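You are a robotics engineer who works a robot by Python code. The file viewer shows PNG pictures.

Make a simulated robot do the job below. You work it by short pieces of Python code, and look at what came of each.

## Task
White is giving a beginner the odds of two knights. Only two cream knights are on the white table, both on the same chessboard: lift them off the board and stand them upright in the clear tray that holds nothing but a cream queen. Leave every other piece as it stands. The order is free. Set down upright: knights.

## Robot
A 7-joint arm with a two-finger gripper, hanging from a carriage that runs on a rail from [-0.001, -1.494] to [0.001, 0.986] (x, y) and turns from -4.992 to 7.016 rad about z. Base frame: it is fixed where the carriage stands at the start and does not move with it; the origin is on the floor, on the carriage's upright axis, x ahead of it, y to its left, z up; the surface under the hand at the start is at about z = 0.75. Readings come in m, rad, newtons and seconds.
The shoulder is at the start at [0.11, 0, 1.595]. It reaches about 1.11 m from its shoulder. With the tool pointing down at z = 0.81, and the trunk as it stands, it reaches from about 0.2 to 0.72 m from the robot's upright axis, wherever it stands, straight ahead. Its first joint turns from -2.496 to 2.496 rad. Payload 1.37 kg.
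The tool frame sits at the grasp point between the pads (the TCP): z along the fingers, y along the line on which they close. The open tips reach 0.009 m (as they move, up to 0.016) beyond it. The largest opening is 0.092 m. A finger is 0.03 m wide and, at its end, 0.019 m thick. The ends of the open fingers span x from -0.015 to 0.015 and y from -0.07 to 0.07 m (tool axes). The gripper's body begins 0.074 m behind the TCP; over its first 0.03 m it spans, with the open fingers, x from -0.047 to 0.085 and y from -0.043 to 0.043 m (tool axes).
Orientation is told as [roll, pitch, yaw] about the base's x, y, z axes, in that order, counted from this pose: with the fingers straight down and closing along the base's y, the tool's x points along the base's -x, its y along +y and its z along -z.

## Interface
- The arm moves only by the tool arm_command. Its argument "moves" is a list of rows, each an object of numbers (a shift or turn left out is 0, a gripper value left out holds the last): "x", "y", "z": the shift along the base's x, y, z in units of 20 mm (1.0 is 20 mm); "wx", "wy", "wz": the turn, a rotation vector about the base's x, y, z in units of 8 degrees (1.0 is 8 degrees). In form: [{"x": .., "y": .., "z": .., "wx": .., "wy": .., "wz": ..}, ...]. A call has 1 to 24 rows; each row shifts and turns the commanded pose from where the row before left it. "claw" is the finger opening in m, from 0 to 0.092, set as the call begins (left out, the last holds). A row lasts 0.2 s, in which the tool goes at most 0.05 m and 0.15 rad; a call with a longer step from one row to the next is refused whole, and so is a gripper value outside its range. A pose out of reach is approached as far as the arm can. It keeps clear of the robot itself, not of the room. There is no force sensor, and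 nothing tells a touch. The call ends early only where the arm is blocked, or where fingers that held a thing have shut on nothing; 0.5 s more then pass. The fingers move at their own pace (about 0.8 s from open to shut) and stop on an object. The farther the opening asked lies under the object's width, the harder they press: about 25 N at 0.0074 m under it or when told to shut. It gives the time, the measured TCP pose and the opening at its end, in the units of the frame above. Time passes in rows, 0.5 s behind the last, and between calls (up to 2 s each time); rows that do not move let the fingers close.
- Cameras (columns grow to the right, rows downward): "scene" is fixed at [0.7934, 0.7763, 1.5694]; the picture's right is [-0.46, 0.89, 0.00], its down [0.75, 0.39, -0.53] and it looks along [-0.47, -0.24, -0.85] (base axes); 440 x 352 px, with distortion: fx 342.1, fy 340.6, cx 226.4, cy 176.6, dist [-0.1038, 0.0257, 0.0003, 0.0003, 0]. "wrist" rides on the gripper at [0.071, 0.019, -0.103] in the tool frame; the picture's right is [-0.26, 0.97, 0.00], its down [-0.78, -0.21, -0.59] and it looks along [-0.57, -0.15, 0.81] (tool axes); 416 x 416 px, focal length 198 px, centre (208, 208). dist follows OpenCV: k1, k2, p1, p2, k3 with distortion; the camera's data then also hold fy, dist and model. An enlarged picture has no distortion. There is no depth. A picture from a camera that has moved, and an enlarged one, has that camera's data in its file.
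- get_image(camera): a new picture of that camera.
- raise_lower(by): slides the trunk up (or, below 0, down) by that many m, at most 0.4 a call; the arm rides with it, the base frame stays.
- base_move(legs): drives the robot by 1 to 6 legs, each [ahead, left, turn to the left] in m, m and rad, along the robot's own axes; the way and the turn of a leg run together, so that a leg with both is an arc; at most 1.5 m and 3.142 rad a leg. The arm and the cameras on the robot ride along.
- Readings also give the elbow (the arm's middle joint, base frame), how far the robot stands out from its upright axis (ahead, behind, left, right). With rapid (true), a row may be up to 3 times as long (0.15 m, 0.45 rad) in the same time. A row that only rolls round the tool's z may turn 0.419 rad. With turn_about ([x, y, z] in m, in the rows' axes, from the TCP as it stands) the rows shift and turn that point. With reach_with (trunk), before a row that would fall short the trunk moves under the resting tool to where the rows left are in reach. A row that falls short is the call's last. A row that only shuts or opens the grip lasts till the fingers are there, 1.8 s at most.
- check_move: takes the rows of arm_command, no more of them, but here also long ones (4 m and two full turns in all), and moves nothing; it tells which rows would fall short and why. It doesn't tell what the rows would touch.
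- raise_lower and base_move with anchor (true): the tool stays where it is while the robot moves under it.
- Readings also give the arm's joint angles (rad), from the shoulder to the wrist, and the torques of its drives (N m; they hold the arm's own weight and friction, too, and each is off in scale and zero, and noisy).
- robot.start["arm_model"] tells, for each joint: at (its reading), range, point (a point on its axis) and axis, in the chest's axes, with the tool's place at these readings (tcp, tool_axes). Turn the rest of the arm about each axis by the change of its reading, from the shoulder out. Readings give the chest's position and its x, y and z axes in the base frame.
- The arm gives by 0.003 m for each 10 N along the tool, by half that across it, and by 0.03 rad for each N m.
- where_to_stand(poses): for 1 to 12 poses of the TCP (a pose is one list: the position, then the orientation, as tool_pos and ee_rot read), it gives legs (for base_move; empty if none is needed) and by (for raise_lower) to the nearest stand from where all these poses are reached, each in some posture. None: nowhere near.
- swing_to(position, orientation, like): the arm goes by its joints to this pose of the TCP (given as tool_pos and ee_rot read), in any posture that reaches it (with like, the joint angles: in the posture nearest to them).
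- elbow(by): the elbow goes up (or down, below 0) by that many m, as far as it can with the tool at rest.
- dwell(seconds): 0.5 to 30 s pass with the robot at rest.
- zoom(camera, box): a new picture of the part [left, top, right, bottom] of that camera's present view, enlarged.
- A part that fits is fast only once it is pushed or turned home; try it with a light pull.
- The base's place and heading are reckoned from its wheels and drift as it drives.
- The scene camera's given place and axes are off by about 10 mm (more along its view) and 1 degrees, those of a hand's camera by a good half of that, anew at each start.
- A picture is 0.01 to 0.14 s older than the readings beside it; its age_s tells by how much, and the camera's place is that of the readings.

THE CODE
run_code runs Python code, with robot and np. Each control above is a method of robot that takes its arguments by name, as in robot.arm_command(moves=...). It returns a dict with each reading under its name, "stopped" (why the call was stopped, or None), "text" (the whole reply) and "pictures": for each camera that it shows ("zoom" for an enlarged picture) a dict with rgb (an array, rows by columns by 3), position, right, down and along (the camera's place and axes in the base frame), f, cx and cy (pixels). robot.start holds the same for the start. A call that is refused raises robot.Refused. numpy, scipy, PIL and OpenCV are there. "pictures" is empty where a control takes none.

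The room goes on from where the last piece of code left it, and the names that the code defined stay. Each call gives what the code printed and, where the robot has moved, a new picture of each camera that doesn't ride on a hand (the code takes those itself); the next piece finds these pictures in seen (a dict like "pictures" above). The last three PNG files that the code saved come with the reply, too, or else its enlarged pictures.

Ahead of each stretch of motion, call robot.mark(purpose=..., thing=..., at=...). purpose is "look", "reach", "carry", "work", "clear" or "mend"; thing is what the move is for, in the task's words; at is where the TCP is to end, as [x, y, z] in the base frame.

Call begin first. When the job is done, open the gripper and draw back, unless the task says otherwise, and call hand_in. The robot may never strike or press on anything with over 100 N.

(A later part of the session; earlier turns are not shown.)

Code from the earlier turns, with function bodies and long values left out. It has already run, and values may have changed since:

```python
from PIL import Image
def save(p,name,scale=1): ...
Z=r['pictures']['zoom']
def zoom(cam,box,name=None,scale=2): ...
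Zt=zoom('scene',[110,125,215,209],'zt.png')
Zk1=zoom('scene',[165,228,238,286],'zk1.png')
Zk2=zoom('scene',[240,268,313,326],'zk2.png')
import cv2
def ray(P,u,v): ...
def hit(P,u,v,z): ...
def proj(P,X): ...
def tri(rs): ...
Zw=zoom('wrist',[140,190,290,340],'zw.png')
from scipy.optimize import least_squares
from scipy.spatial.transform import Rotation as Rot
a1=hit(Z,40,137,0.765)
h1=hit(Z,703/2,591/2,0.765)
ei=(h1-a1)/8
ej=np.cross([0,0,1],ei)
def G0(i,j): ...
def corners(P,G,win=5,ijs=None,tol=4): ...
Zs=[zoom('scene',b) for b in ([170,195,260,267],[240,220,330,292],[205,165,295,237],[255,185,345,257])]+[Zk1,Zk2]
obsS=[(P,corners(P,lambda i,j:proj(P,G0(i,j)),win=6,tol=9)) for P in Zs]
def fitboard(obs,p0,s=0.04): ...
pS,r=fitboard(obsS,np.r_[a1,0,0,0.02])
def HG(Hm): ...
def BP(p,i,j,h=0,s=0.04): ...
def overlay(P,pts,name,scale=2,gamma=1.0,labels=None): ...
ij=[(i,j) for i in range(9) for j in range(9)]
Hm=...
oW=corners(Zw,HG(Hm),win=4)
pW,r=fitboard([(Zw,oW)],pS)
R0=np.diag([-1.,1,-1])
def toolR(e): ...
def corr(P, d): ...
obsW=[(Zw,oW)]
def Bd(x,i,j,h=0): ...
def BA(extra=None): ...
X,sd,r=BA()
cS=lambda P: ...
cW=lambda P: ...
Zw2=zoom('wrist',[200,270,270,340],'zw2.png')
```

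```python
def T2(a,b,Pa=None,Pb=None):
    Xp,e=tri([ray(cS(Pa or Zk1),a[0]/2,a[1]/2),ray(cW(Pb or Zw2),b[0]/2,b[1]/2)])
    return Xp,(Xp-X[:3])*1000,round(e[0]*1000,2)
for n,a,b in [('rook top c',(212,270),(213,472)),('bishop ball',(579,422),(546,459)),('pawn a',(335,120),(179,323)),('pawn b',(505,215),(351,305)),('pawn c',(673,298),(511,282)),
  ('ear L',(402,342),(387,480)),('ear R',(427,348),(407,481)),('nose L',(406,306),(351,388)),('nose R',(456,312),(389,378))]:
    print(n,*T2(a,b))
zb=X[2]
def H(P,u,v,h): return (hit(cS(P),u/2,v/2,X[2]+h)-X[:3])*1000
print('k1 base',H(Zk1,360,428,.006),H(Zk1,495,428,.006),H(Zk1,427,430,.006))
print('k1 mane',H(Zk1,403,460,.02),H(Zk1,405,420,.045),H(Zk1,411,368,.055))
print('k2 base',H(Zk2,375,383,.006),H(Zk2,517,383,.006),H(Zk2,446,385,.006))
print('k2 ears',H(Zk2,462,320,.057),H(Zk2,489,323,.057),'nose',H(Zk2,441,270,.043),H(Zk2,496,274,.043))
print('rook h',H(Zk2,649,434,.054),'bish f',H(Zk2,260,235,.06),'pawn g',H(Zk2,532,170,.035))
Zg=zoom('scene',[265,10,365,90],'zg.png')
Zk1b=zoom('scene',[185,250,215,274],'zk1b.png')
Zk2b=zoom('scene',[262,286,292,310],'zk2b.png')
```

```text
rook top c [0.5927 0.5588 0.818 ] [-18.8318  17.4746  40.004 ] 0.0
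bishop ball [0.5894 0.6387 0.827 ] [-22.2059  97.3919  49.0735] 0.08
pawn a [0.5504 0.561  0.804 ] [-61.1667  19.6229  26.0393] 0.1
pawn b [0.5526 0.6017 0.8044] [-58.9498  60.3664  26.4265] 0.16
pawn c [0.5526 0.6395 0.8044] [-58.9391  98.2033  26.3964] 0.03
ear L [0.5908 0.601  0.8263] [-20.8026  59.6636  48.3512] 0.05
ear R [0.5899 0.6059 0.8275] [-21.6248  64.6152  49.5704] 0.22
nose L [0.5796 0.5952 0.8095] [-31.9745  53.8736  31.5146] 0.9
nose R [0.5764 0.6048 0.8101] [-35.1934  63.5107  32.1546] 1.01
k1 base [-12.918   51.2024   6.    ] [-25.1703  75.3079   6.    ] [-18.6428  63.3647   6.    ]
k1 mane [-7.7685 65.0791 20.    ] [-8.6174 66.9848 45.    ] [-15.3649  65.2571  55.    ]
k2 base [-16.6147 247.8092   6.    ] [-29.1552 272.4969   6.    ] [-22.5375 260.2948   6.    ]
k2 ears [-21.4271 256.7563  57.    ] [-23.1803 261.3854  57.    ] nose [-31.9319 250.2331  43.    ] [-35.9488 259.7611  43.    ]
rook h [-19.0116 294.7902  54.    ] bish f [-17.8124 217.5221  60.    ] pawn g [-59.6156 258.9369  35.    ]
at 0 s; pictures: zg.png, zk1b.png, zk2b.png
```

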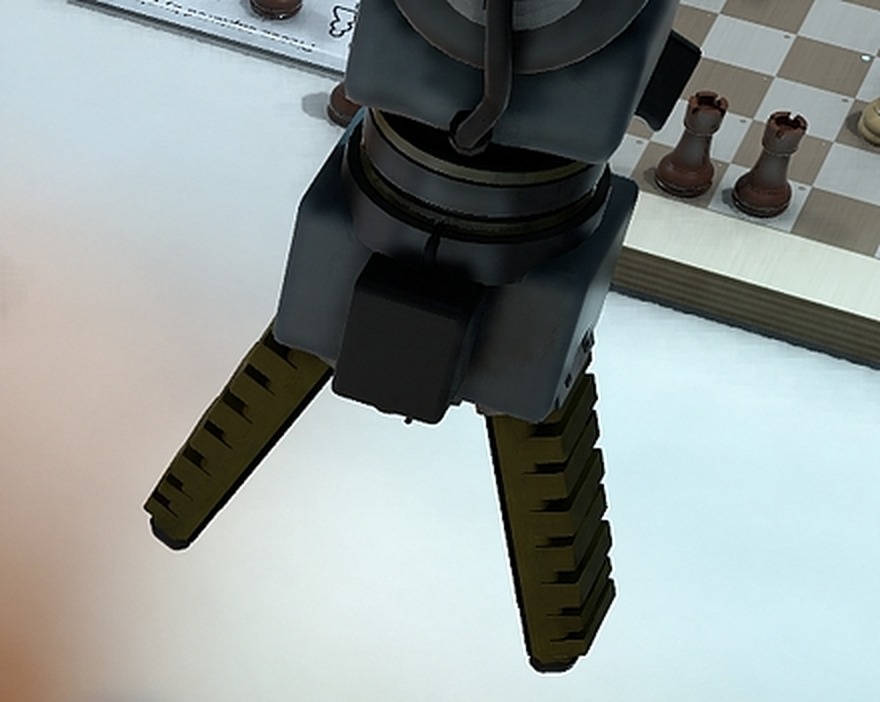

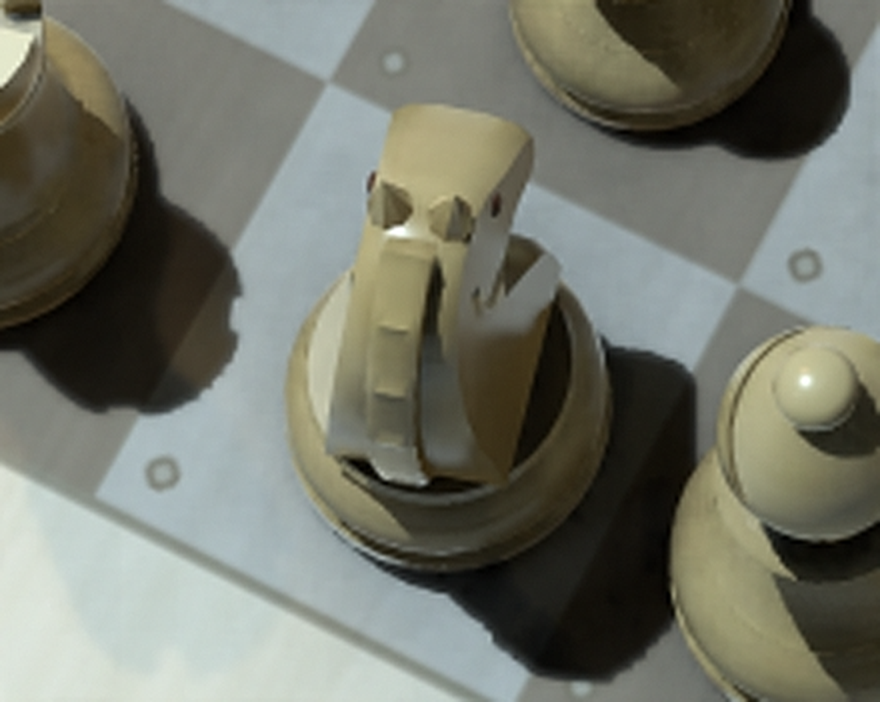

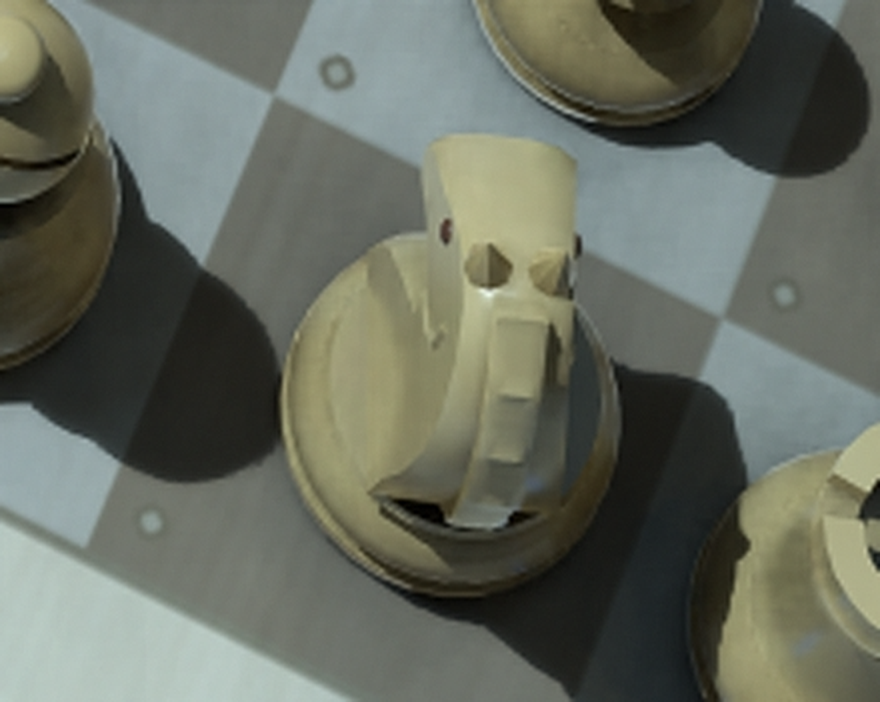

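```python
print('K1 ears',H(Zk1b,383,190,.049),H(Zk1b,453,203,.049),'nose',H(Zk1b,395,108,.036),H(Zk1b,528,130,.036),'mane',H(Zk1b,410,242,.046),H(Zk1b,395,445,.034))
print('K2 ears',H(Zk2b,491,250,.049),H(Zk2b,563,258,.049),'nose',H(Zk2b,432,142,.036),H(Zk2b,575,155,.036),'mane',H(Zk2b,522,318,.046),H(Zk2b,500,462,.038))
print('bases',H(Zk1b,449,405,.005),H(Zk2b,451,408,.005))
print('rook h',H(Zk2,649,434,.040),'bish f',H(Zk2,260,235,.049),'pawn g',H(Zk2,532,170,.0264),'pawn f',H(Zk2,333,86,.0264),'pawn h',H(Zk2,711,259,.0264))
for n,a,b in [('rook2 no',(524,577),(123,437)),('kn2 no',(571,484),(84,391)),('bish2 no',(617,396),(41,340)),('rook1 no',(418,543),(57,454))]:
    print(n,*T2(a,b,Zt,Zw))
print('sym',hit(cS(Zt),496/2,415/2,0.762),hit(cS(Zt),598/2,447/2,0.762),'queen',hit(cS(Zt),270/2,415/2,0.767))
print('tray',[hit(cS(Zt),u/2,v/2,0.77) for u,v in[(60,487),(335,50),(838,195),(610,672)]])
y1=np.radians(18);y2=np.radians(21)
poses=[[0.585,0.602,0.82,0,0,y1],[0.585,0.602,0.9,0,0,y1],[0.582,0.80,0.82,0,0,y2],[0.582,0.80,0.9,0,0,y2],[0.40,0.385,0.805,0,0,y1],[0.40,0.435,0.805,0,0,y1],[0.40,0.385,0.9,0,0,y1]]
print(robot.where_to_stand(poses=poses))
AM=robot.start['arm_model']
def fk(q,chest=np.array([0,0,1.5103]),head=0):
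    R=np.eye(3);t=np.zeros(3);pts=[]
    for k in range(7):
        p=np.array(AM['point'][k]);Rk=Rot.from_rotvec(np.array(AM['axis'][k])*(q[k]-AM['at'][k])).as_matrix()
        pts.append(R@p+t)
        t=R@(p-Rk@p)+t;R=R@Rk
    Rh=Rot.from_euler('z',head).as_matrix()
    return Rh@(R@AM['tcp']+t)+chest,Rh@R@np.array(AM['tool_axes']).T,[Rh@p+chest for p in pts]
lo,hi=np.array(AM['range']).T
gear=np.linalg.norm(AM['axis'],axis=1)
def ik(pose,q0,chest,head):
    Rt=toolR(pose[3:])
    def res(q):
        p,R,_=fk(q,chest,head)
        return np.r_[(p-pose[:3])*10,Rot.from_matrix(R@Rt.T).as_rotvec(),0.01*(q-q0)*gear]
    f=least_squares(res,np.clip(q0,lo+1e-4,hi-1e-4),bounds=(lo,hi));return f.x,np.linalg.norm(f.fun[:6])
q0=np.array(AM['at'])
for cy,hd in[(0.5,0),(0.6,0),(0.5,-0.6),(0.5,-1.2),(0.55,-1.3),(0.6,-1.4),(0.45,-1.1),(0.4,-1.0)]:
    ch=np.array([0,cy,1.5103]);print(cy,hd,'hand after',fk(q0,ch,hd)[0]);q=q0
    for ps in [poses[k] for k in(0,2,4)]:
        q,e=ik(np.array(ps),q,ch,hd);print('   ',q,round(e,4),fk(q,ch,hd)[2][3])
```

```text
K1 ears [-20.6419  59.4763  49.    ] [-22.2332  64.9496  49.    ] nose [-30.548  53.977  36.   ] [-33.8252  64.4928  36.    ] mane [-18.7129  62.7924  46.    ] [-6.8446 67.1901 34.    ]
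K2 ears [-24.3329 256.8297  49.    ] [-26.2929 262.0057  49.    ] nose [-33.4505 249.9814  36.    ] [-37.6343 260.4207  36.    ] mane [-21.5185 260.9815  46.    ] [-12.9069 263.8152  38.    ]
bases [-18.9358  63.2718   5.    ] [-23.4061 260.0656   5.    ]
rook h [-22.7701 295.9651  40.    ] bish f [-20.7715 217.3025  49.    ] pawn g [-62.324  259.2371  26.4   ] pawn f [-59.8015 218.1058  26.4   ] pawn h [-62.1491 296.3357  26.4   ]
rook2 no [0.4497 0.4344 0.7576] [-161.9053 -106.9685  -20.3419] 0.13
kn2 no [0.4115 0.4297 0.7579] [-200.0343 -111.5894  -20.0996] 0.3
bish2 no [0.3732 0.425  0.7573] [-238.3496 -116.368   -20.6523] 0.14
rook1 no [0.4546 0.3956 0.7571] [-157.012  -145.6972  -20.8487] 0.37
sym [0.4012 0.3936 0.762 ] [0.3964 0.4317 0.762 ] queen [0.4388 0.3269 0.767 ]
tray [array([0.4959, 0.2822, 0.77  ]), array([0.295, 0.258, 0.77 ]), array([0.2694, 0.4569, 0.77  ]), array([0.4722, 0.4826, 0.77  ])]
{'stopped': None, 'text': 'legs: [[0.0004, 0.5994, 0.0]]\nby: -0.1', 'legs': [[0.0004, 0.5994, 0.0]], 'by': -0.1, 'pictures': {}}
0.5 0 hand after [0.1047 1.1572 1.006 ]
    [ 0.3019  0.3195 -0.3285 -0.0927 -0.5312 -0.2554  0.3478] 0.0004 [0.5276 0.5574 1.2553]
    [-0.1572  0.2889 -0.2499  0.048  -0.3475 -0.3818  0.3333] 0.0003 [0.4672 0.7033 1.2124]
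    [ 0.2016  0.3111  0.0458 -0.2584 -0.5063  0.0374 -0.0858] 0.0003 [0.5214 0.4132 1.2159]
0.6 0 hand after [0.1047 1.2572 1.006 ]
    [ 0.4932  0.3246 -0.3236 -0.1111 -0.5496 -0.2356  0.1874] 0.0004 [0.5328 0.5736 1.2592]
    [ 0.1337  0.3047 -0.3329 -0.0438 -0.4964 -0.3045  0.3758] 0.0001 [0.5048 0.7292 1.2421]
    [ 0.553   0.3267 -0.0218 -0.238  -0.7011 -0.0125 -0.1301] 0.0003 [0.4921 0.4021 1.2323]
0.5 -0.6 hand after [0.4575 0.9833 1.006 ]
    [-0.3217  0.284  -0.3695 -0.016  -0.5522 -0.3359  0.3266] 0.0003 [0.4857 0.528  1.2314]
    [-1.1232  0.2641 -0.053   0.1553 -0.0721 -0.443   0.2432] 0.1026 [0.406  0.6755 1.168 ]
    [-0.5263  0.3155  0.0242 -0.2547 -0.3731  0.0257 -0.055 ] 0.0004 [0.5137 0.4152 1.2201]
0.5 -1.2 hand after [0.6505 0.6406 1.006 ]
    [-1.2899  0.2562 -0.1628  0.1498 -0.2358 -0.4664  0.0475] 0.0005 [0.4069 0.5347 1.1691]
    [-1.7264  0.2646 -0.0512  0.1557 -0.0589 -0.3667  0.2397] 0.4041 [0.3551 0.6355 1.1684]
    [-1.1309  0.3331 -0.0299 -0.221  -0.274  -0.0402 -0.0609] 0.0003 [0.4732 0.404  1.2393]
0.55 -1.3 hand after [0.6613 0.6249 1.006 ]
    [-1.2285  0.2547 -0.2161  0.1363 -0.3141 -0.4558 -0.011 ] 0.0003 [0.4076 0.5466 1.175 ]
    [-1.7605  0.2647 -0.0515  0.1557 -0.0624 -0.3878  0.1756] 0.3158 [0.3597 0.661  1.1686]
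    [-1.0799  0.3365 -0.0463 -0.2095 -0.2786 -0.0602 -0.1815] 0.0003 [0.4617 0.3933 1.2434]
0.6 -1.4 hand after [0.6654 0.6085 1.006 ]
    [-1.2358  0.2552 -0.2213  0.1335 -0.3215 -0.4536 -0.0915] 0.0003 [0.4046 0.5613 1.1763]
    [-1.7894  0.2647 -0.0517  0.1557 -0.0652 -0.4057  0.1058] 0.2446 [0.3634 0.6847 1.1686]
    [-1.0272  0.3401 -0.0656 -0.1914 -0.2629 -0.0891 -0.3209] 0.0003 [0.4424 0.3848 1.248 ]
0.45 -1.1 hand after [0.6332 0.6548 1.006 ]
    [-1.4212  0.2627 -0.0562  0.1558 -0.0797 -0.4657  0.0995] 0.0202 [0.4048 0.5227 1.1667]
    [-1.687   0.2643 -0.051   0.1558 -0.0547 -0.3438  0.298 ] 0.5101 [0.3501 0.6085 1.1682]
    [-1.1717  0.3308 -0.02   -0.227  -0.2541 -0.0292  0.0443] 0.0003 [0.4776 0.4141 1.2367]
0.4 -1.0 hand after [0.6096 0.667  1.006 ]
    [-1.3991  0.2635 -0.053   0.1557 -0.0734 -0.4522  0.1718] 0.0695 [0.4013 0.5041 1.1675]
    [-1.6424  0.2643 -0.0507  0.1558 -0.0499 -0.3204  0.3507] 0.6346 [0.345  0.5801 1.1681]
    [-1.1997  0.3303 -0.0163 -0.2281 -0.2242 -0.027   0.1363] 0.0003 [0.4759 0.4218 1.2361]
at 0 s; pictures: scene
```

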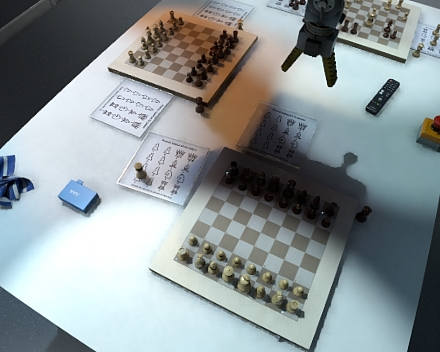

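```python
def row(d,w=(0,0,0)):
    return dict(x=float(d[0]/.02),y=float(d[1]/.02),z=float(d[2]/.02),wx=float(np.degrees(w[0])/8),wy=float(np.degrees(w[1])/8),wz=float(np.degrees(w[2])/8))
seqH=[row([0,-.2,0]),row([.45,-.06,-.10],[0,0,.31]),row([0,-.46,0]),row([.03,0,-.085]),row([0,0,.07]),row([-.185,-.21,0]),row([0,0,-.09]),row([0,0,.09]),row([.185,.41,0]),row([0,0,-.07]),row([0,0,.07]),row([-.19,-.37,0]),row([0,0,-.09]),row([0,0,.1])]
print(robot.check_move(moves=seqH)['text'])
seqE=[row([.44,-.24,-.08],[0,0,.31]),row([0,-.66,0]),row([.04,.18,-.05]),row([0,0,-.055])]+seqH[4:]
print(robot.check_move(moves=seqE)['text'])
Zf1=zoom('wrist',[55,195,205,345],'f1.png');Zf2=zoom('wrist',[230,160,390,320],'f2.png')
Zg2=zoom('scene',[275,38,348,96],'zg2.png')
```

```text
every row is in reach
every row is in reach
at 0 s; pictures: scene, f1.png, f2.png, zg2.png
```

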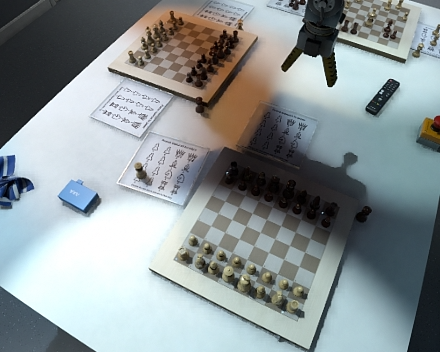

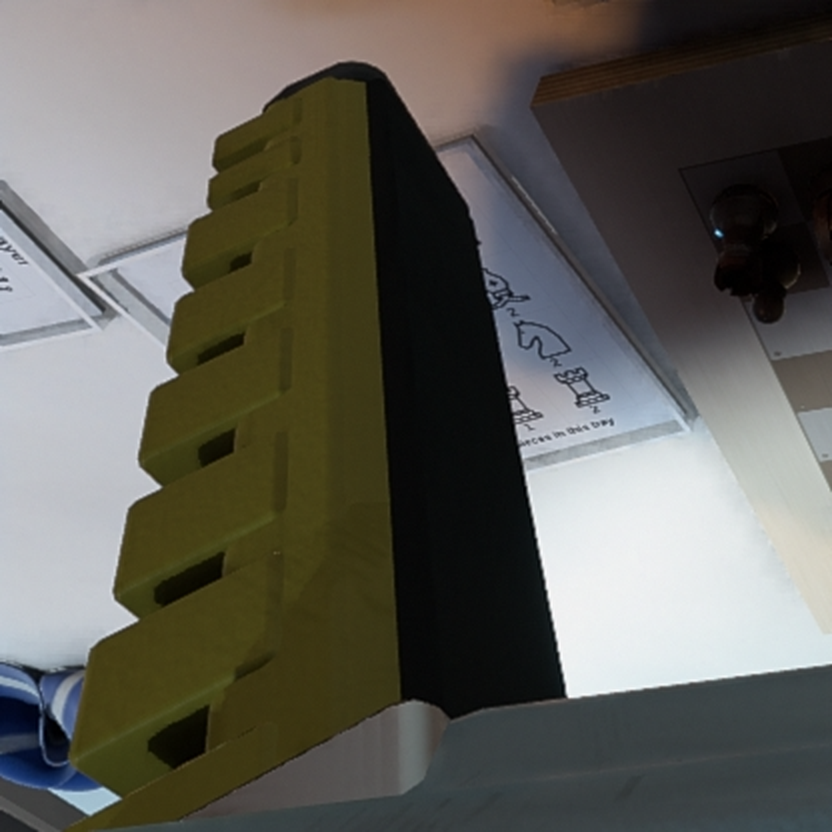

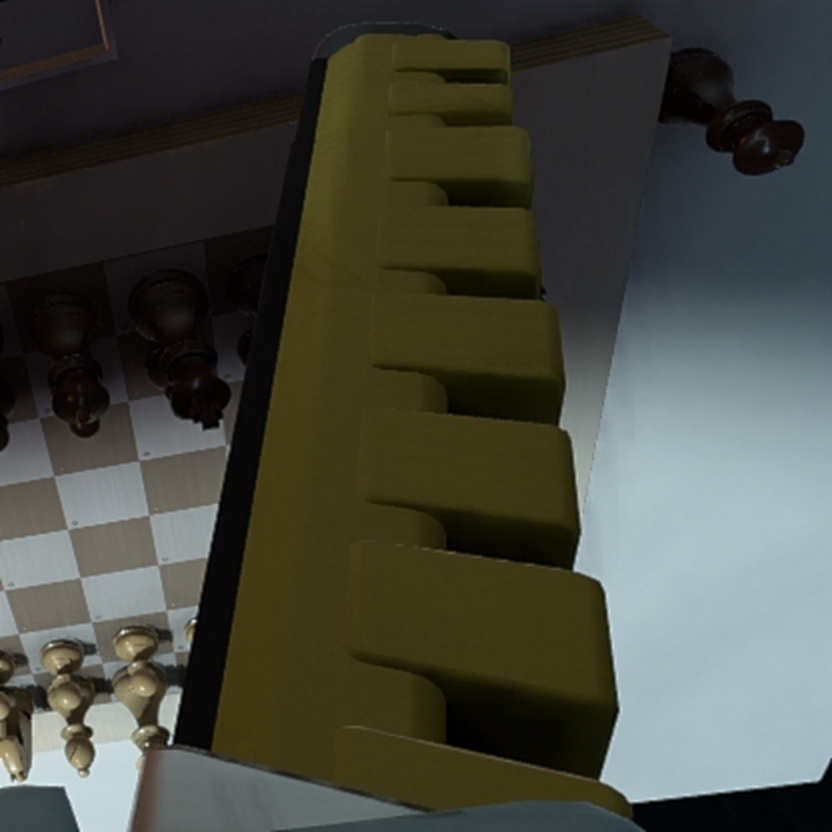

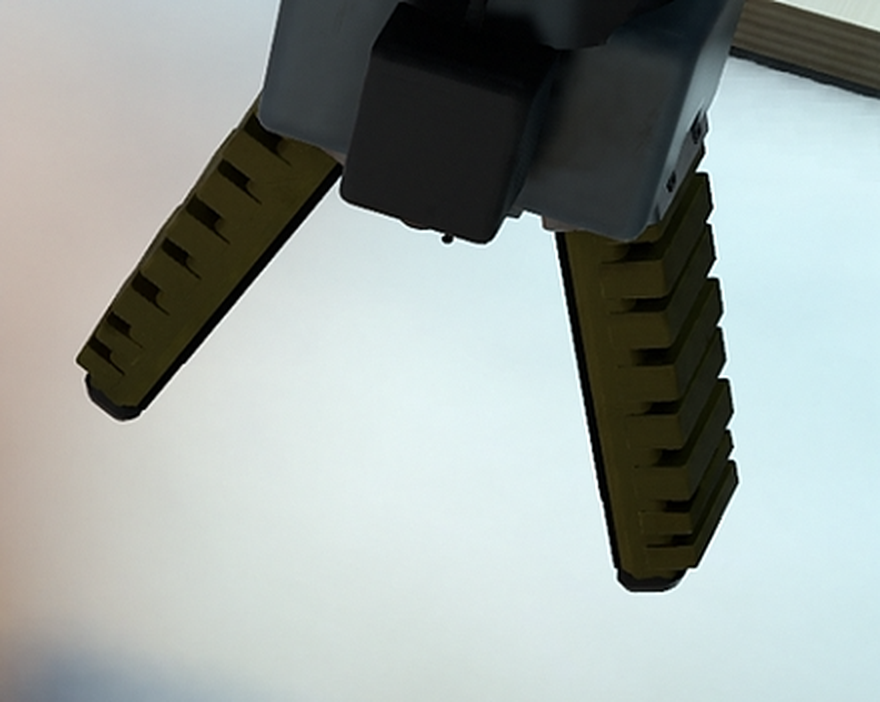

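```python
def hit_tool(P,u,v,st,xp):
    o,d=ray(P,u/2,v/2);R=toolR(st['ee_rot']);o=R.T@(o-np.array(st['tool_pos']));d=R.T@d
    return (o+d*(xp-o[0])/d[0])*1000
st0=robot.start
print('wrist right finger')
for n,(u,v) in dict(pad_in_tip=(311,58),pad_in_mid=(250,385),pad_in_root=(174,742),tip=(380,22),tip_o=(452,35),r1=(508,42),r2=(510,88),r3=(527,130),r4=(534,212),r5=(556,305),r6=(570,433),r7=(600,582)).items(): print(n,hit_tool(cW(Zf2),u,v,st0,0.015))
print('wrist left finger')
for n,(u,v) in dict(pad_in_tip=(385,78),yel_tip=(366,84),yel_root=(401,700),tip=(340,63),tip_o=(266,108),r1=(216,138),r2=(209,181),r3=(190,224),r4=(177,301),r5=(151,392),r6=(128,508),r7=(91,650)).items(): print(n,hit_tool(cW(Zf1),u,v,st0,0.015))
for n,(u,v) in dict(far_tip=(470,212),far_root=(566,695)).items(): print(n,hit_tool(cW(Zf1),u,v,st0,-0.015))
print('scene')
for n,(u,v) in dict(Rin_tip=(616,578),Rin_root=(556,235),Rtip=(645,590),R1=(692,560),R3=(686,490),R5=(676,385),R7=(664,280),Lin_tip=(138,415),Lin_root=(341,172),Ltip=(110,415),L1=(77,360),L3=(113,306),L5=(168,237)).items(): print(n,hit_tool(cS(Zg2),u,v,st0,-0.015))
```

```text
wrist right finger
pad_in_tip [15.     49.4244 -5.7063]
pad_in_mid [ 15.      31.3984 -48.2321]
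pad_in_root [ 15.      20.7105 -72.2675]
tip [15.     57.6216 -1.6707]
tip_o [15.     62.1871 -7.4724]
r1 [ 15.      65.6817 -11.046 ]
r2 [ 15.      62.2753 -18.7387]
r3 [ 15.      60.4849 -25.4588]
r4 [ 15.      55.9537 -35.9968]
r5 [ 15.      52.508  -46.0805]
r6 [ 15.      47.9239 -56.904 ]
r7 [ 15.      44.3798 -66.8552]
wrist left finger
pad_in_tip [ 15.     -46.266   -5.6978]
yel_tip [ 15.     -48.3925  -6.0422]
yel_root [ 15.     -20.1711 -72.2903]
tip [ 15.     -53.958   -0.1495]
tip_o [ 15.     -60.3716  -6.2768]
r1 [ 15.     -64.5175 -10.1152]
r2 [ 15.     -61.1716 -17.9493]
r3 [ 15.     -59.7172 -24.5092]
r4 [ 15.     -55.0301 -35.3101]
r5 [ 15.     -51.5599 -45.584 ]
r6 [ 15.     -47.0617 -56.3532]
r7 [ 15.     -43.4219 -66.6297]
far_tip [-15.     -54.8824   6.712 ]
far_root [-15.     -26.6421 -58.0611]
scene
Rin_tip [-15.      53.8597   6.6822]
Rin_root [-15.      21.453  -68.9599]
Rtip [-15.      60.4098   7.286 ]
R1 [-15.      67.5438  -3.9936]
R3 [-15.      61.6521 -20.4021]
R5 [-15.      52.9578 -44.0193]
R7 [-15.      44.2734 -66.4676]
Lin_tip [-15.     -55.1425   5.4212]
Lin_root [-15.     -23.3741 -68.1558]
Ltip [-15.     -61.3473   7.8236]
L1 [-15.     -70.8383  -3.5461]
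L3 [-15.     -64.9998 -20.0362]
L5 [-15.     -55.9427 -40.931 ]
at 0 s; pictures: none, as the robot has not moved
```

```python
seq=[row([0,-.23,0]),row([.375,.05,-.09],[0,0,.366]),row([0,-.42,0]),row([.10,.09,-.055]),row([0,0,-.04]),row([0,0,.08]),row([-.19,-.41,0]),row([0,0,-.10]),row([0,0,.08]),row([.19,.21,0]),row([0,0,-.06]),row([0,0,.07]),row([-.195,-.165,0]),row([0,0,-.09]),row([0,0,.12])]
t=robot.check_move(moves=seq)['text'];print(t)
def show(r):
    print({k:r[k] for k in('stopped','time','tool_pos','ee_rot','grip_width','joint angles','elbow','robot x, y, heading','chest position') if k in r})
if t.startswith('every'):
    robot.mark(purpose='reach',thing='cream knight on g1',at=[0.579,0.798,0.822])
    st=robot.base_move(legs=[[0,0.23,0]],anchor=True);show(st)
```

```text
every row is in reach
{'stopped': None, 'time': 5.2, 'tool_pos': [0.1038, 0.6592, 1.0066], 'ee_rot': [0.0, 0.001, 0.0], 'grip_width': 0.0915, 'joint angles': [-1.452, 0.094, -0.524, 0.531, -1.26, -0.693, 0.908], 'elbow': [-0.0356, 0.4821, 1.221], 'robot x, y, heading': [0.0, 0.2285, 0.003], 'chest position': [-0.0005, 0.2333, 1.5094]}
at 5 s; pictures: scene
```

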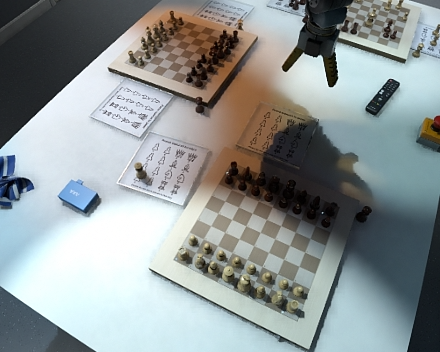

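```python
views=[]  # (group, picture, corners)
def grab(boxes):
    return [zoom('wrist',b) for b in boxes]
Wa=grab([[140,190,290,340]]);sta=st
def rows_for(st,wps,yaw=None,n=None,vmax=0.04,blend=0.03,turn=(0,1)):
    p0=np.array(st['tool_pos']);P=[p0]+[np.array(w,float) for w in wps]
    pts=[P[0]]
    for k in range(1,len(P)-1):
        a,b,c=P[k-1],P[k],P[k+1];la=np.linalg.norm(b-a);lc=np.linalg.norm(c-b)
        s=b+(a-b)/la*min(blend,la*.5);e=b+(c-b)/lc*min(blend,lc*.5)
        for t in np.linspace(0,1,12): pts.append((1-t)**2*s+2*t*(1-t)*b+t*t*e)
    pts.append(P[-1]);pts=np.array(pts)
    L=np.r_[0,np.cumsum(np.linalg.norm(np.diff(pts,axis=0),axis=1))]
    if n is None: n=int(min(24,max(3,np.ceil(1.5*L[-1]/vmax))))
    t=np.linspace(0,1,n+1);s=3*t**2-2*t**3
    Q=np.stack([np.interp(s*L[-1],L,pts[:,k]) for k in range(3)],1)
    w=np.zeros(3) if yaw is None else Rot.from_matrix(toolR([0,0,yaw] if np.isscalar(yaw) else yaw)@toolR(st['ee_rot']).T).as_rotvec()
    sw=np.clip((s-turn[0])/(turn[1]-turn[0]),0,1)
    return [row(Q[k+1]-Q[k],w*(sw[k+1]-sw[k])) for k in range(n)]
mv=rows_for(st,[[0.48,0.707,0.916]],yaw=np.radians(21),vmax=0.042)
t=robot.check_move(moves=mv)['text'];print(len(mv),t)
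if t.startswith('every'):
    st=robot.arm_command(moves=mv,claw=0.019);show(st)
    stb=st;Wb=robot.get_image(camera='wrist')['pictures']['wrist']
    overlay(cW(Wb),[Bd(X,*a) for a in ij],'o.png',gamma=0.8)
```

```text
14 every row is in reach
{'stopped': None, 'time': 8.4, 'tool_pos': [0.482, 0.7074, 0.9158], 'ee_rot': [-0.002, -0.004, 0.365], 'grip_width': 0.0199, 'joint angles': [-0.318, 0.25, -0.407, 0.183, -0.567, -0.55, 0.525], 'elbow': [0.3388, 0.5302, 1.2068], 'robot x, y, heading': [0.0, 0.2284, 0.003], 'chest position': [0.0003, 0.2318, 1.5084]}
at 8 s; pictures: scene, o.png
```

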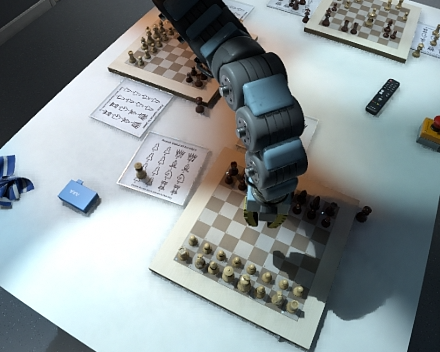

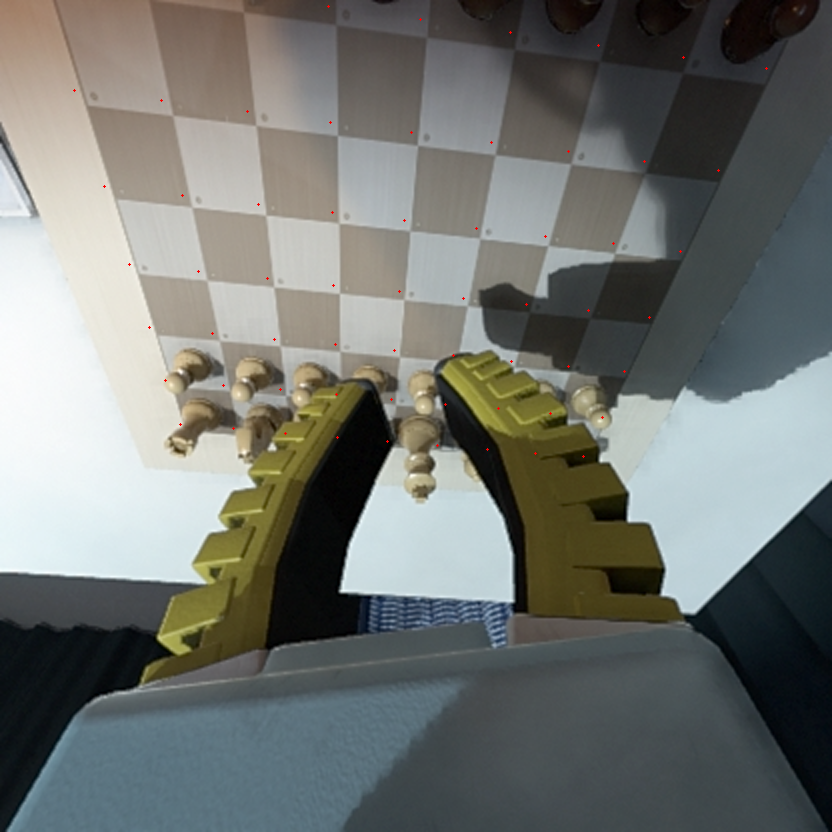

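```python
Hm=cv2.findHomography(np.array([[1,5],[3,5],[6,5],[1,3],[4,3],[7,3]],float),np.array([[173,116],[338,136],[571,165],[208,281],[406,300],[589,319]],float)/2)[0]
ob=corners(Wb,HG(Hm),win=4);print(len(ob))
def pnp(P,o,d0=None):
    Xs=np.array([Bd(X,*k) for k in o]);q=np.array(list(o.values()))
    f=least_squares(lambda d:(proj(corr(P,d),Xs)-q-.5).ravel(),X[11:17] if d0 is None else d0,loss='soft_l1',f_scale=.5,x_scale=.01)
    return f.x,f.fun.std()
db,e=pnp(Wb,ob);print(db,e)
Zb1=zoom('wrist',[30,10,230,210]);Zb2=zoom('wrist',[170,10,370,210])
obsB=[(P,corners(P,lambda i,j:proj(corr(P,db),Bd(X,i,j))-.5,win=5)) for P in(Zb1,Zb2)]
obsA=[(P,corners(P,lambda i,j:proj(cW(P),Bd(X,i,j))-.5,win=5,tol=6)) for P in Wa]
print([len(o) for _,o in obsB+obsA])
views=[(0,obsW),(1,obsA),(1,obsB)]
def BA2(views,x0=None):
    ng=max(g for g,_ in views)+1;nv=len(views)
    def cam(x,k,P):
        g=views[k][0];Q=corr(P,x[11:17]+x[17+ng+6*k:23+ng+6*k])
        Q['position']=Q['position']+np.array([0,x[17+g],0]);return Q
    def res(x):
        r=[]
        for P,o in obsS:
            r+=list(((proj(corr(P,x[5:11]),np.array([Bd(x,*k) for k in o]))-np.array(list(o.values()))-.5)/0.3).ravel())
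        for k,(g,obs) in enumerate(views):
            for P,o in obs:
                if o: r+=list(((proj(cam(x,k,P),np.array([Bd(x,*m) for m in o]))-np.array(list(o.values()))-.5)/0.4).ravel())
            r+=list(x[17+ng+6*k:23+ng+6*k]/([.0007]*3+[.002]*3))
        r+=list(x[5:8]/[.007,.007,.012])+list(x[8:11]/0.012)+list(x[11:14]/0.004)+list(x[14:17]/0.007)
        r+=list(np.diff(x[17:17+ng])/0.004)+[x[17+ng-1]/1e-5]
        return np.array(r)
    f=least_squares(res,np.r_[X[:17],np.zeros(ng+6*nv)],loss='soft_l1',f_scale=2,x_scale=0.01)
    return f.x,np.sqrt(np.diag(np.linalg.inv(f.jac.T@f.jac))),f.fun,(lambda k,P:cam(f.x,k,P))
Xold=X.copy()
X,sd,r,camV=BA2(views);print(X[:17],sd[:17],X[17:],r.std())
Zfb=zoom('wrist',[110,150,310,350],'f1.png');Zft=zoom('wrist',[135,140,295,300],'f2.png')
Zg3=zoom('scene',[230,180,303,238],'zg3.png')
```

```text
24
[-0.0022 -0.0032 -0.0021  0.0101  0.0045 -0.0034] 0.19493320131939368
[16, 12, 17]
[ 0.6165  0.5437  0.7733  0.0092  0.0402  0.0002 -0.0015 -0.0146  0.0096
  0.0071  0.0069  0.0016 -0.003  -0.0003  0.0043  0.0062 -0.0077] [0.0042 0.004  0.0042 0.0042 0.0002 0.0039 0.0036 0.0048 0.0013 0.0024
 0.0036 0.0034 0.0039 0.0035 0.0016 0.0027 0.0035] [ 0.0008 -0.      0.     -0.0002  0.0001  0.0007 -0.0002 -0.0007  0.0002
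  0.0005 -0.0003 -0.0016  0.0009 -0.0004 -0.0002 -0.0004  0.0002  0.0012
 -0.0002  0.0006] 0.4996269145543695
at 8 s; pictures: f1.png, f2.png, zg3.png
```

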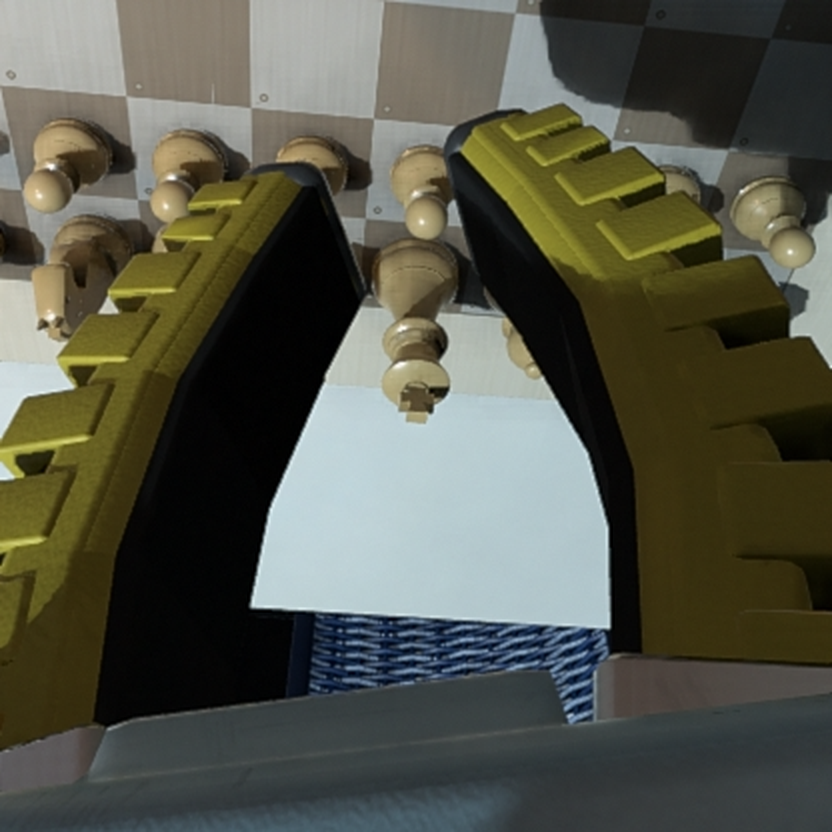

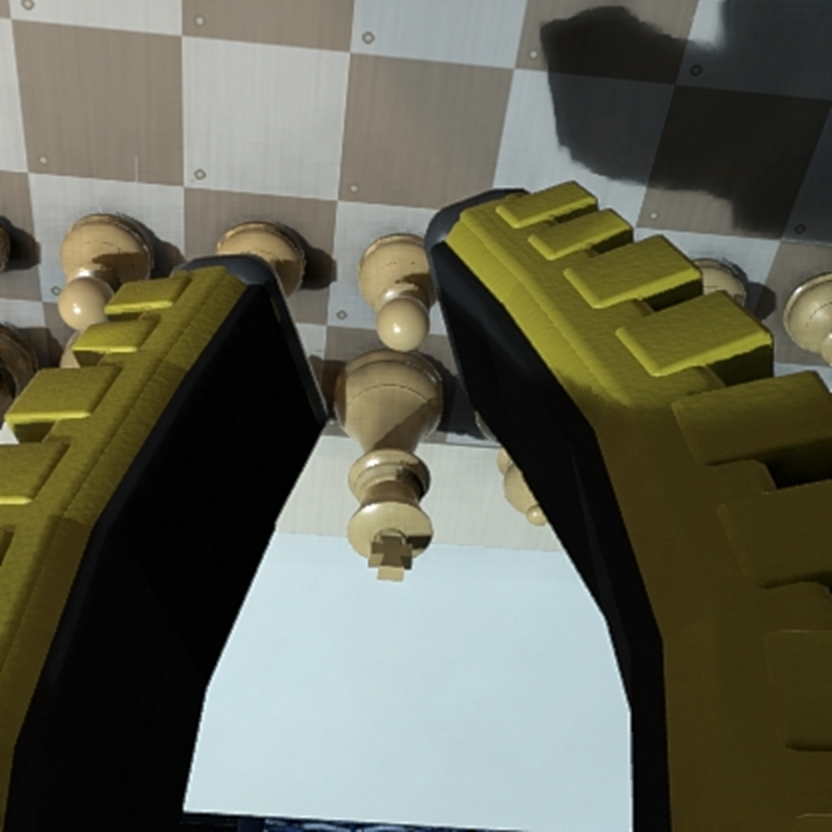

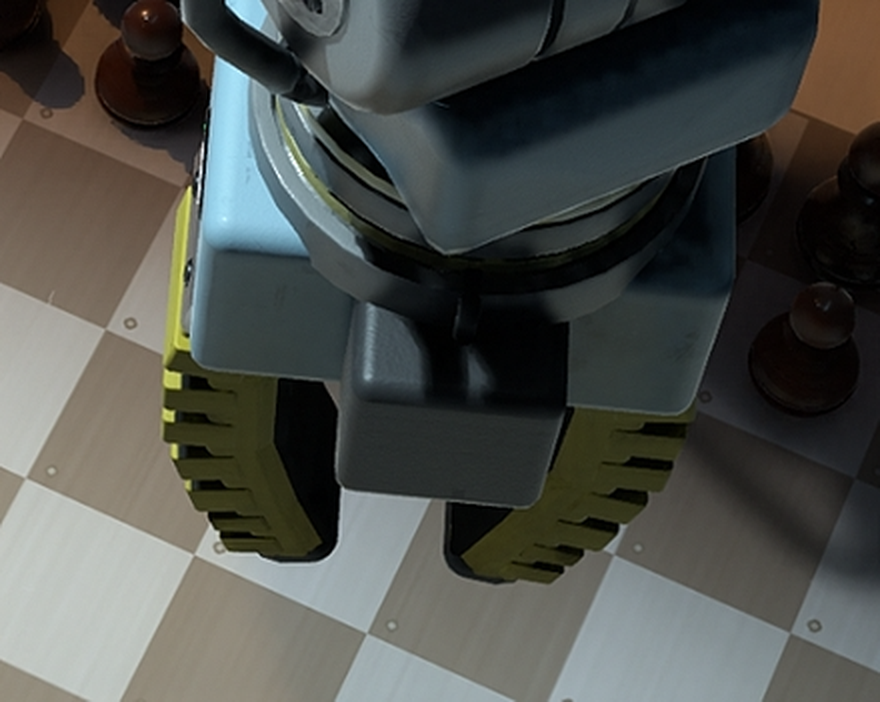

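```python
# rib outer corners: (state, wrist pic L/R, scene pic L/R)
ribs=[ (2,stb,(Zft,(119,285)),(Zft,(574,181)),(Zg3,(229,551)),(Zg3,(551,584))),
       (2,stb,(Zft,(104,316)),(Zft,(597,199)),(Zg3,(221,538)),(Zg3,(560,573))),
       (2,stb,(Zft,(39,371)),(Zft,(662,235)),(Zg3,(195,511)),(Zg3,(603,551))),
       (2,stb,(Zft,(7,420)),(Zft,(700,270)),(Zg3,(185,491)),(Zg3,(618,533))),
       (0,st0,(Zf1,(216,138)),(Zf2,(508,42)),(Zg2,(77,362)),(Zg2,(694,567))),
     ]
def BA3(views):
    ng=max(g for g,_ in views)+1;nv=len(views);n0=17+ng+6*nv
    def cam(x,k,P,shift=True):
        g=views[k][0]
        if not shift: return corr(P,x[11:17])
        Q=corr(P,x[11:17]+x[17+ng+6*k:23+ng+6*k])
        Q['position']=Q['position']+np.array([0,x[17+g],0]);return Q
    def res(x):
        r=[]
        for P,o in obsS:
            r+=list(((proj(corr(P,x[5:11]),np.array([Bd(x,*k) for k in o]))-np.array(list(o.values()))-.5)/0.3).ravel())
        for k,(g,obs) in enumerate(views):
            for P,o in obs:
                if o: r+=list(((proj(cam(x,k,P),np.array([Bd(x,*m) for m in o]))-np.array(list(o.values()))-.5)/0.4).ravel())
            r+=list(x[17+ng+6*k:23+ng+6*k]/([.0007]*3+[.002]*3))
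        r+=list(x[5:8]/[.007,.007,.012])+list(x[8:11]/0.012)+list(x[11:14]/0.004)+list(x[14:17]/0.007)
        r+=list(np.diff(x[17:17+ng])/0.004)+[x[17+ng-1]/1e-5]
        for m,(k,s,wl,wr,sl,sr) in enumerate(ribs):
            w,y,z=x[n0+3*m:n0+3*m+3];R=toolR(s['ee_rot']);p=np.array(s['tool_pos']);off=np.array([0,x[17+views[k][0]],0])
            for (P,uv),sy in((wl,-1),(wr,1)): r+=list((proj(corr(P,x[11:17]),p+R@[w,sy*y,z])-np.array(uv)/2)/1.2)
            for (P,uv),sy in((sl,-1),(sr,1)): r+=list((proj(corr(P,x[5:11]),p+off+R@[-w,sy*y,z])-np.array(uv)/2)/2.5)
        return np.array(r)
    f=least_squares(res,np.r_[X[:17],np.zeros(ng+6*nv),np.tile([.012,.035,0],len(ribs))],loss='soft_l1',f_scale=2,x_scale=0.01)
    sd=np.sqrt(np.diag(np.linalg.inv(f.jac.T@f.jac)))
    print('board',f.x[:5],sd[:5]);print('scene',f.x[5:11]);print('wrist',f.x[11:17],sd[11:17]);print('groups',f.x[17:17+ng]);print(f.x[17+ng:n0].reshape(-1,6))
    print('ribs',f.x[n0:].reshape(-1,3)*1000,sd[n0:n0+3]*1000);print(np.round(f.fun[-8*len(ribs):].reshape(-1,8),1))
    return f.x,(lambda k,P:cam(f.x,k,P))
X,camV=BA3(views)
for xp in(0.012,0.015):
  print(xp)
  for n,(u,v) in dict(Rin=(428,243),Rin2=(585,420),Rin3=(658,640),Rtip=(450,207),Rtip2=(500,189),R1a=(574,181),R1b=(597,199),R2b=(632,227),R3b=(700,270),R4b=(772,340),Lin=(273,275),Lin2=(100,530),Ltip=(245,255),L1a=(119,285),L1b=(104,316),L3b=(7,420)).items(): print(n,hit_tool(cW(Zft),u,v,stb,xp))
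  for n,(u,v) in dict(Lfar=(328,420),Lfar2=(207,688),Rfar=(470,405),Rfar2=(606,620)).items(): print(n,hit_tool(cW(Zft),u,v,stb,-xp))
```

```text
board [0.6142 0.5426 0.7732 0.0085 0.0401] [0.0007 0.0005 0.0041 0.002  0.0001]
scene [ 0.     -0.0034 -0.0121  0.0094  0.0074  0.0076]
wrist [ 0.0005 -0.0044 -0.001   0.0045  0.0054 -0.0073] [0.0003 0.0024 0.0032 0.0016 0.0018 0.0016]
groups [0.0006 0.    ]
[[ 0.0001 -0.0001  0.0002  0.0006 -0.0001 -0.0006]
 [ 0.0002  0.0006 -0.0002 -0.0016  0.0009 -0.0004]
 [-0.     -0.0008  0.0001  0.0015  0.0001  0.0008]]
ribs [[ 15.8417  28.4779   7.3544]
 [ 14.5669  30.3243   3.7384]
 [ 15.1872  35.361   -7.3034]
 [ 14.5911  37.4285 -14.4575]
 [ 15.1398  70.1935  -3.0414]] [0.8703 0.3665 4.1998]
[[ 0.1  0.3  0.2 -0.1  0.2  0.4 -0.3  0.2]
 [-0.3 -1.2 -0.   0.9  0.  -0.2  0.6 -0.4]
 [ 0.1  0.2  0.2 -0.2  0.2 -0.  -0.6  0.1]
 [-0.1 -0.5  0.1  0.3  0.3 -0.4 -0.1 -0.1]
 [-0.1  0.8 -0.3 -0.4 -0.2  0.4  0.   0.3]]
0.012
Rin [12.     10.123   7.4244]
Rin2 [ 12.      23.1443 -30.1141]
Rin3 [ 12.      24.3268 -54.6601]
Rtip [12.     13.2817 15.1687]
Rtip2 [12.     19.8809 16.8668]
R1a [12.     28.9715 14.4972]
R1b [12.     30.8517  8.7789]
R2b [12.     33.425   0.7462]
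R3b [ 12.      38.1788 -10.5213]
R4b [ 12.      41.3148 -24.1611]
Lin [12.     -9.6711  8.1756]
Lin2 [ 12.     -23.2893 -32.273 ]
Ltip [ 12.     -14.1193  14.9837]
L1a [ 12.     -31.7667  14.7279]
L1b [ 12.     -32.2194   7.4973]
L3b [ 12.    -39.813 -10.92 ]
Lfar [-12.      -9.5557   7.9204]
Lfar2 [-12.     -21.2415 -33.3405]
Rfar [-12.      10.1684   5.0179]
Rfar2 [-12.      21.424  -33.0986]
0.015
Rin [15.     10.6174  2.1335]
Rin2 [ 15.      23.0057 -33.58  ]
Rin3 [ 15.      24.1307 -56.9327]
Rtip [15.     13.6226  9.5013]
Rtip2 [15.     19.9009 11.1169]
R1a [15.     28.5496  8.8625]
R1b [15.     30.3384  3.4222]
R2b [15.     32.7866 -4.22  ]
R3b [ 15.      37.3092 -14.9397]
R4b [ 15.      40.2928 -27.9164]
Lin [15.     -8.2144  2.8482]
Lin2 [ 15.     -21.1705 -35.634 ]
Ltip [ 15.     -12.4463   9.3254]
L1a [ 15.     -29.2358   9.082 ]
L1b [ 15.     -29.6665   2.2029]
L3b [ 15.     -36.8909 -15.319 ]
Lfar [-15.     -10.6004  11.7471]
Lfar2 [-15.     -22.6953 -30.9581]
Rfar [-15.      9.814   8.743]
Rfar2 [-15.      21.4636 -30.7077]
at 8 s; pictures: none, as the robot has not moved
```

```python
Zb_k1=zoom('wrist',[75,165,165,255],'k1.png')
t=robot.check_move(moves=[row([0,-.42,0])]+seq[3:])['text'];print(t)
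if t.startswith('every'):
    st=robot.base_move(legs=[[0,0.42,0]],anchor=True);show(st);stc=st
    Wc=robot.get_image(camera='wrist')['pictures']['wrist']
    overlay(cW(Wc),[Bd(X,*a) for a in ij],'o.png',gamma=0.8)
```

```text
every row is in reach
{'stopped': None, 'time': 17.2, 'tool_pos': [0.4814, 0.7054, 0.916], 'ee_rot': [-0.002, -0.004, 0.363], 'grip_width': 0.0199, 'joint angles': [-0.091, 0.01, -0.36, 0.555, -0.846, -0.688, -0.744], 'elbow': [0.2756, 0.7885, 1.1341], 'robot x, y, heading': [0.0065, 0.6515, -0.001], 'chest position': [0.0, 0.6507, 1.5082]}
at 17 s; pictures: scene, k1.png, o.png
```

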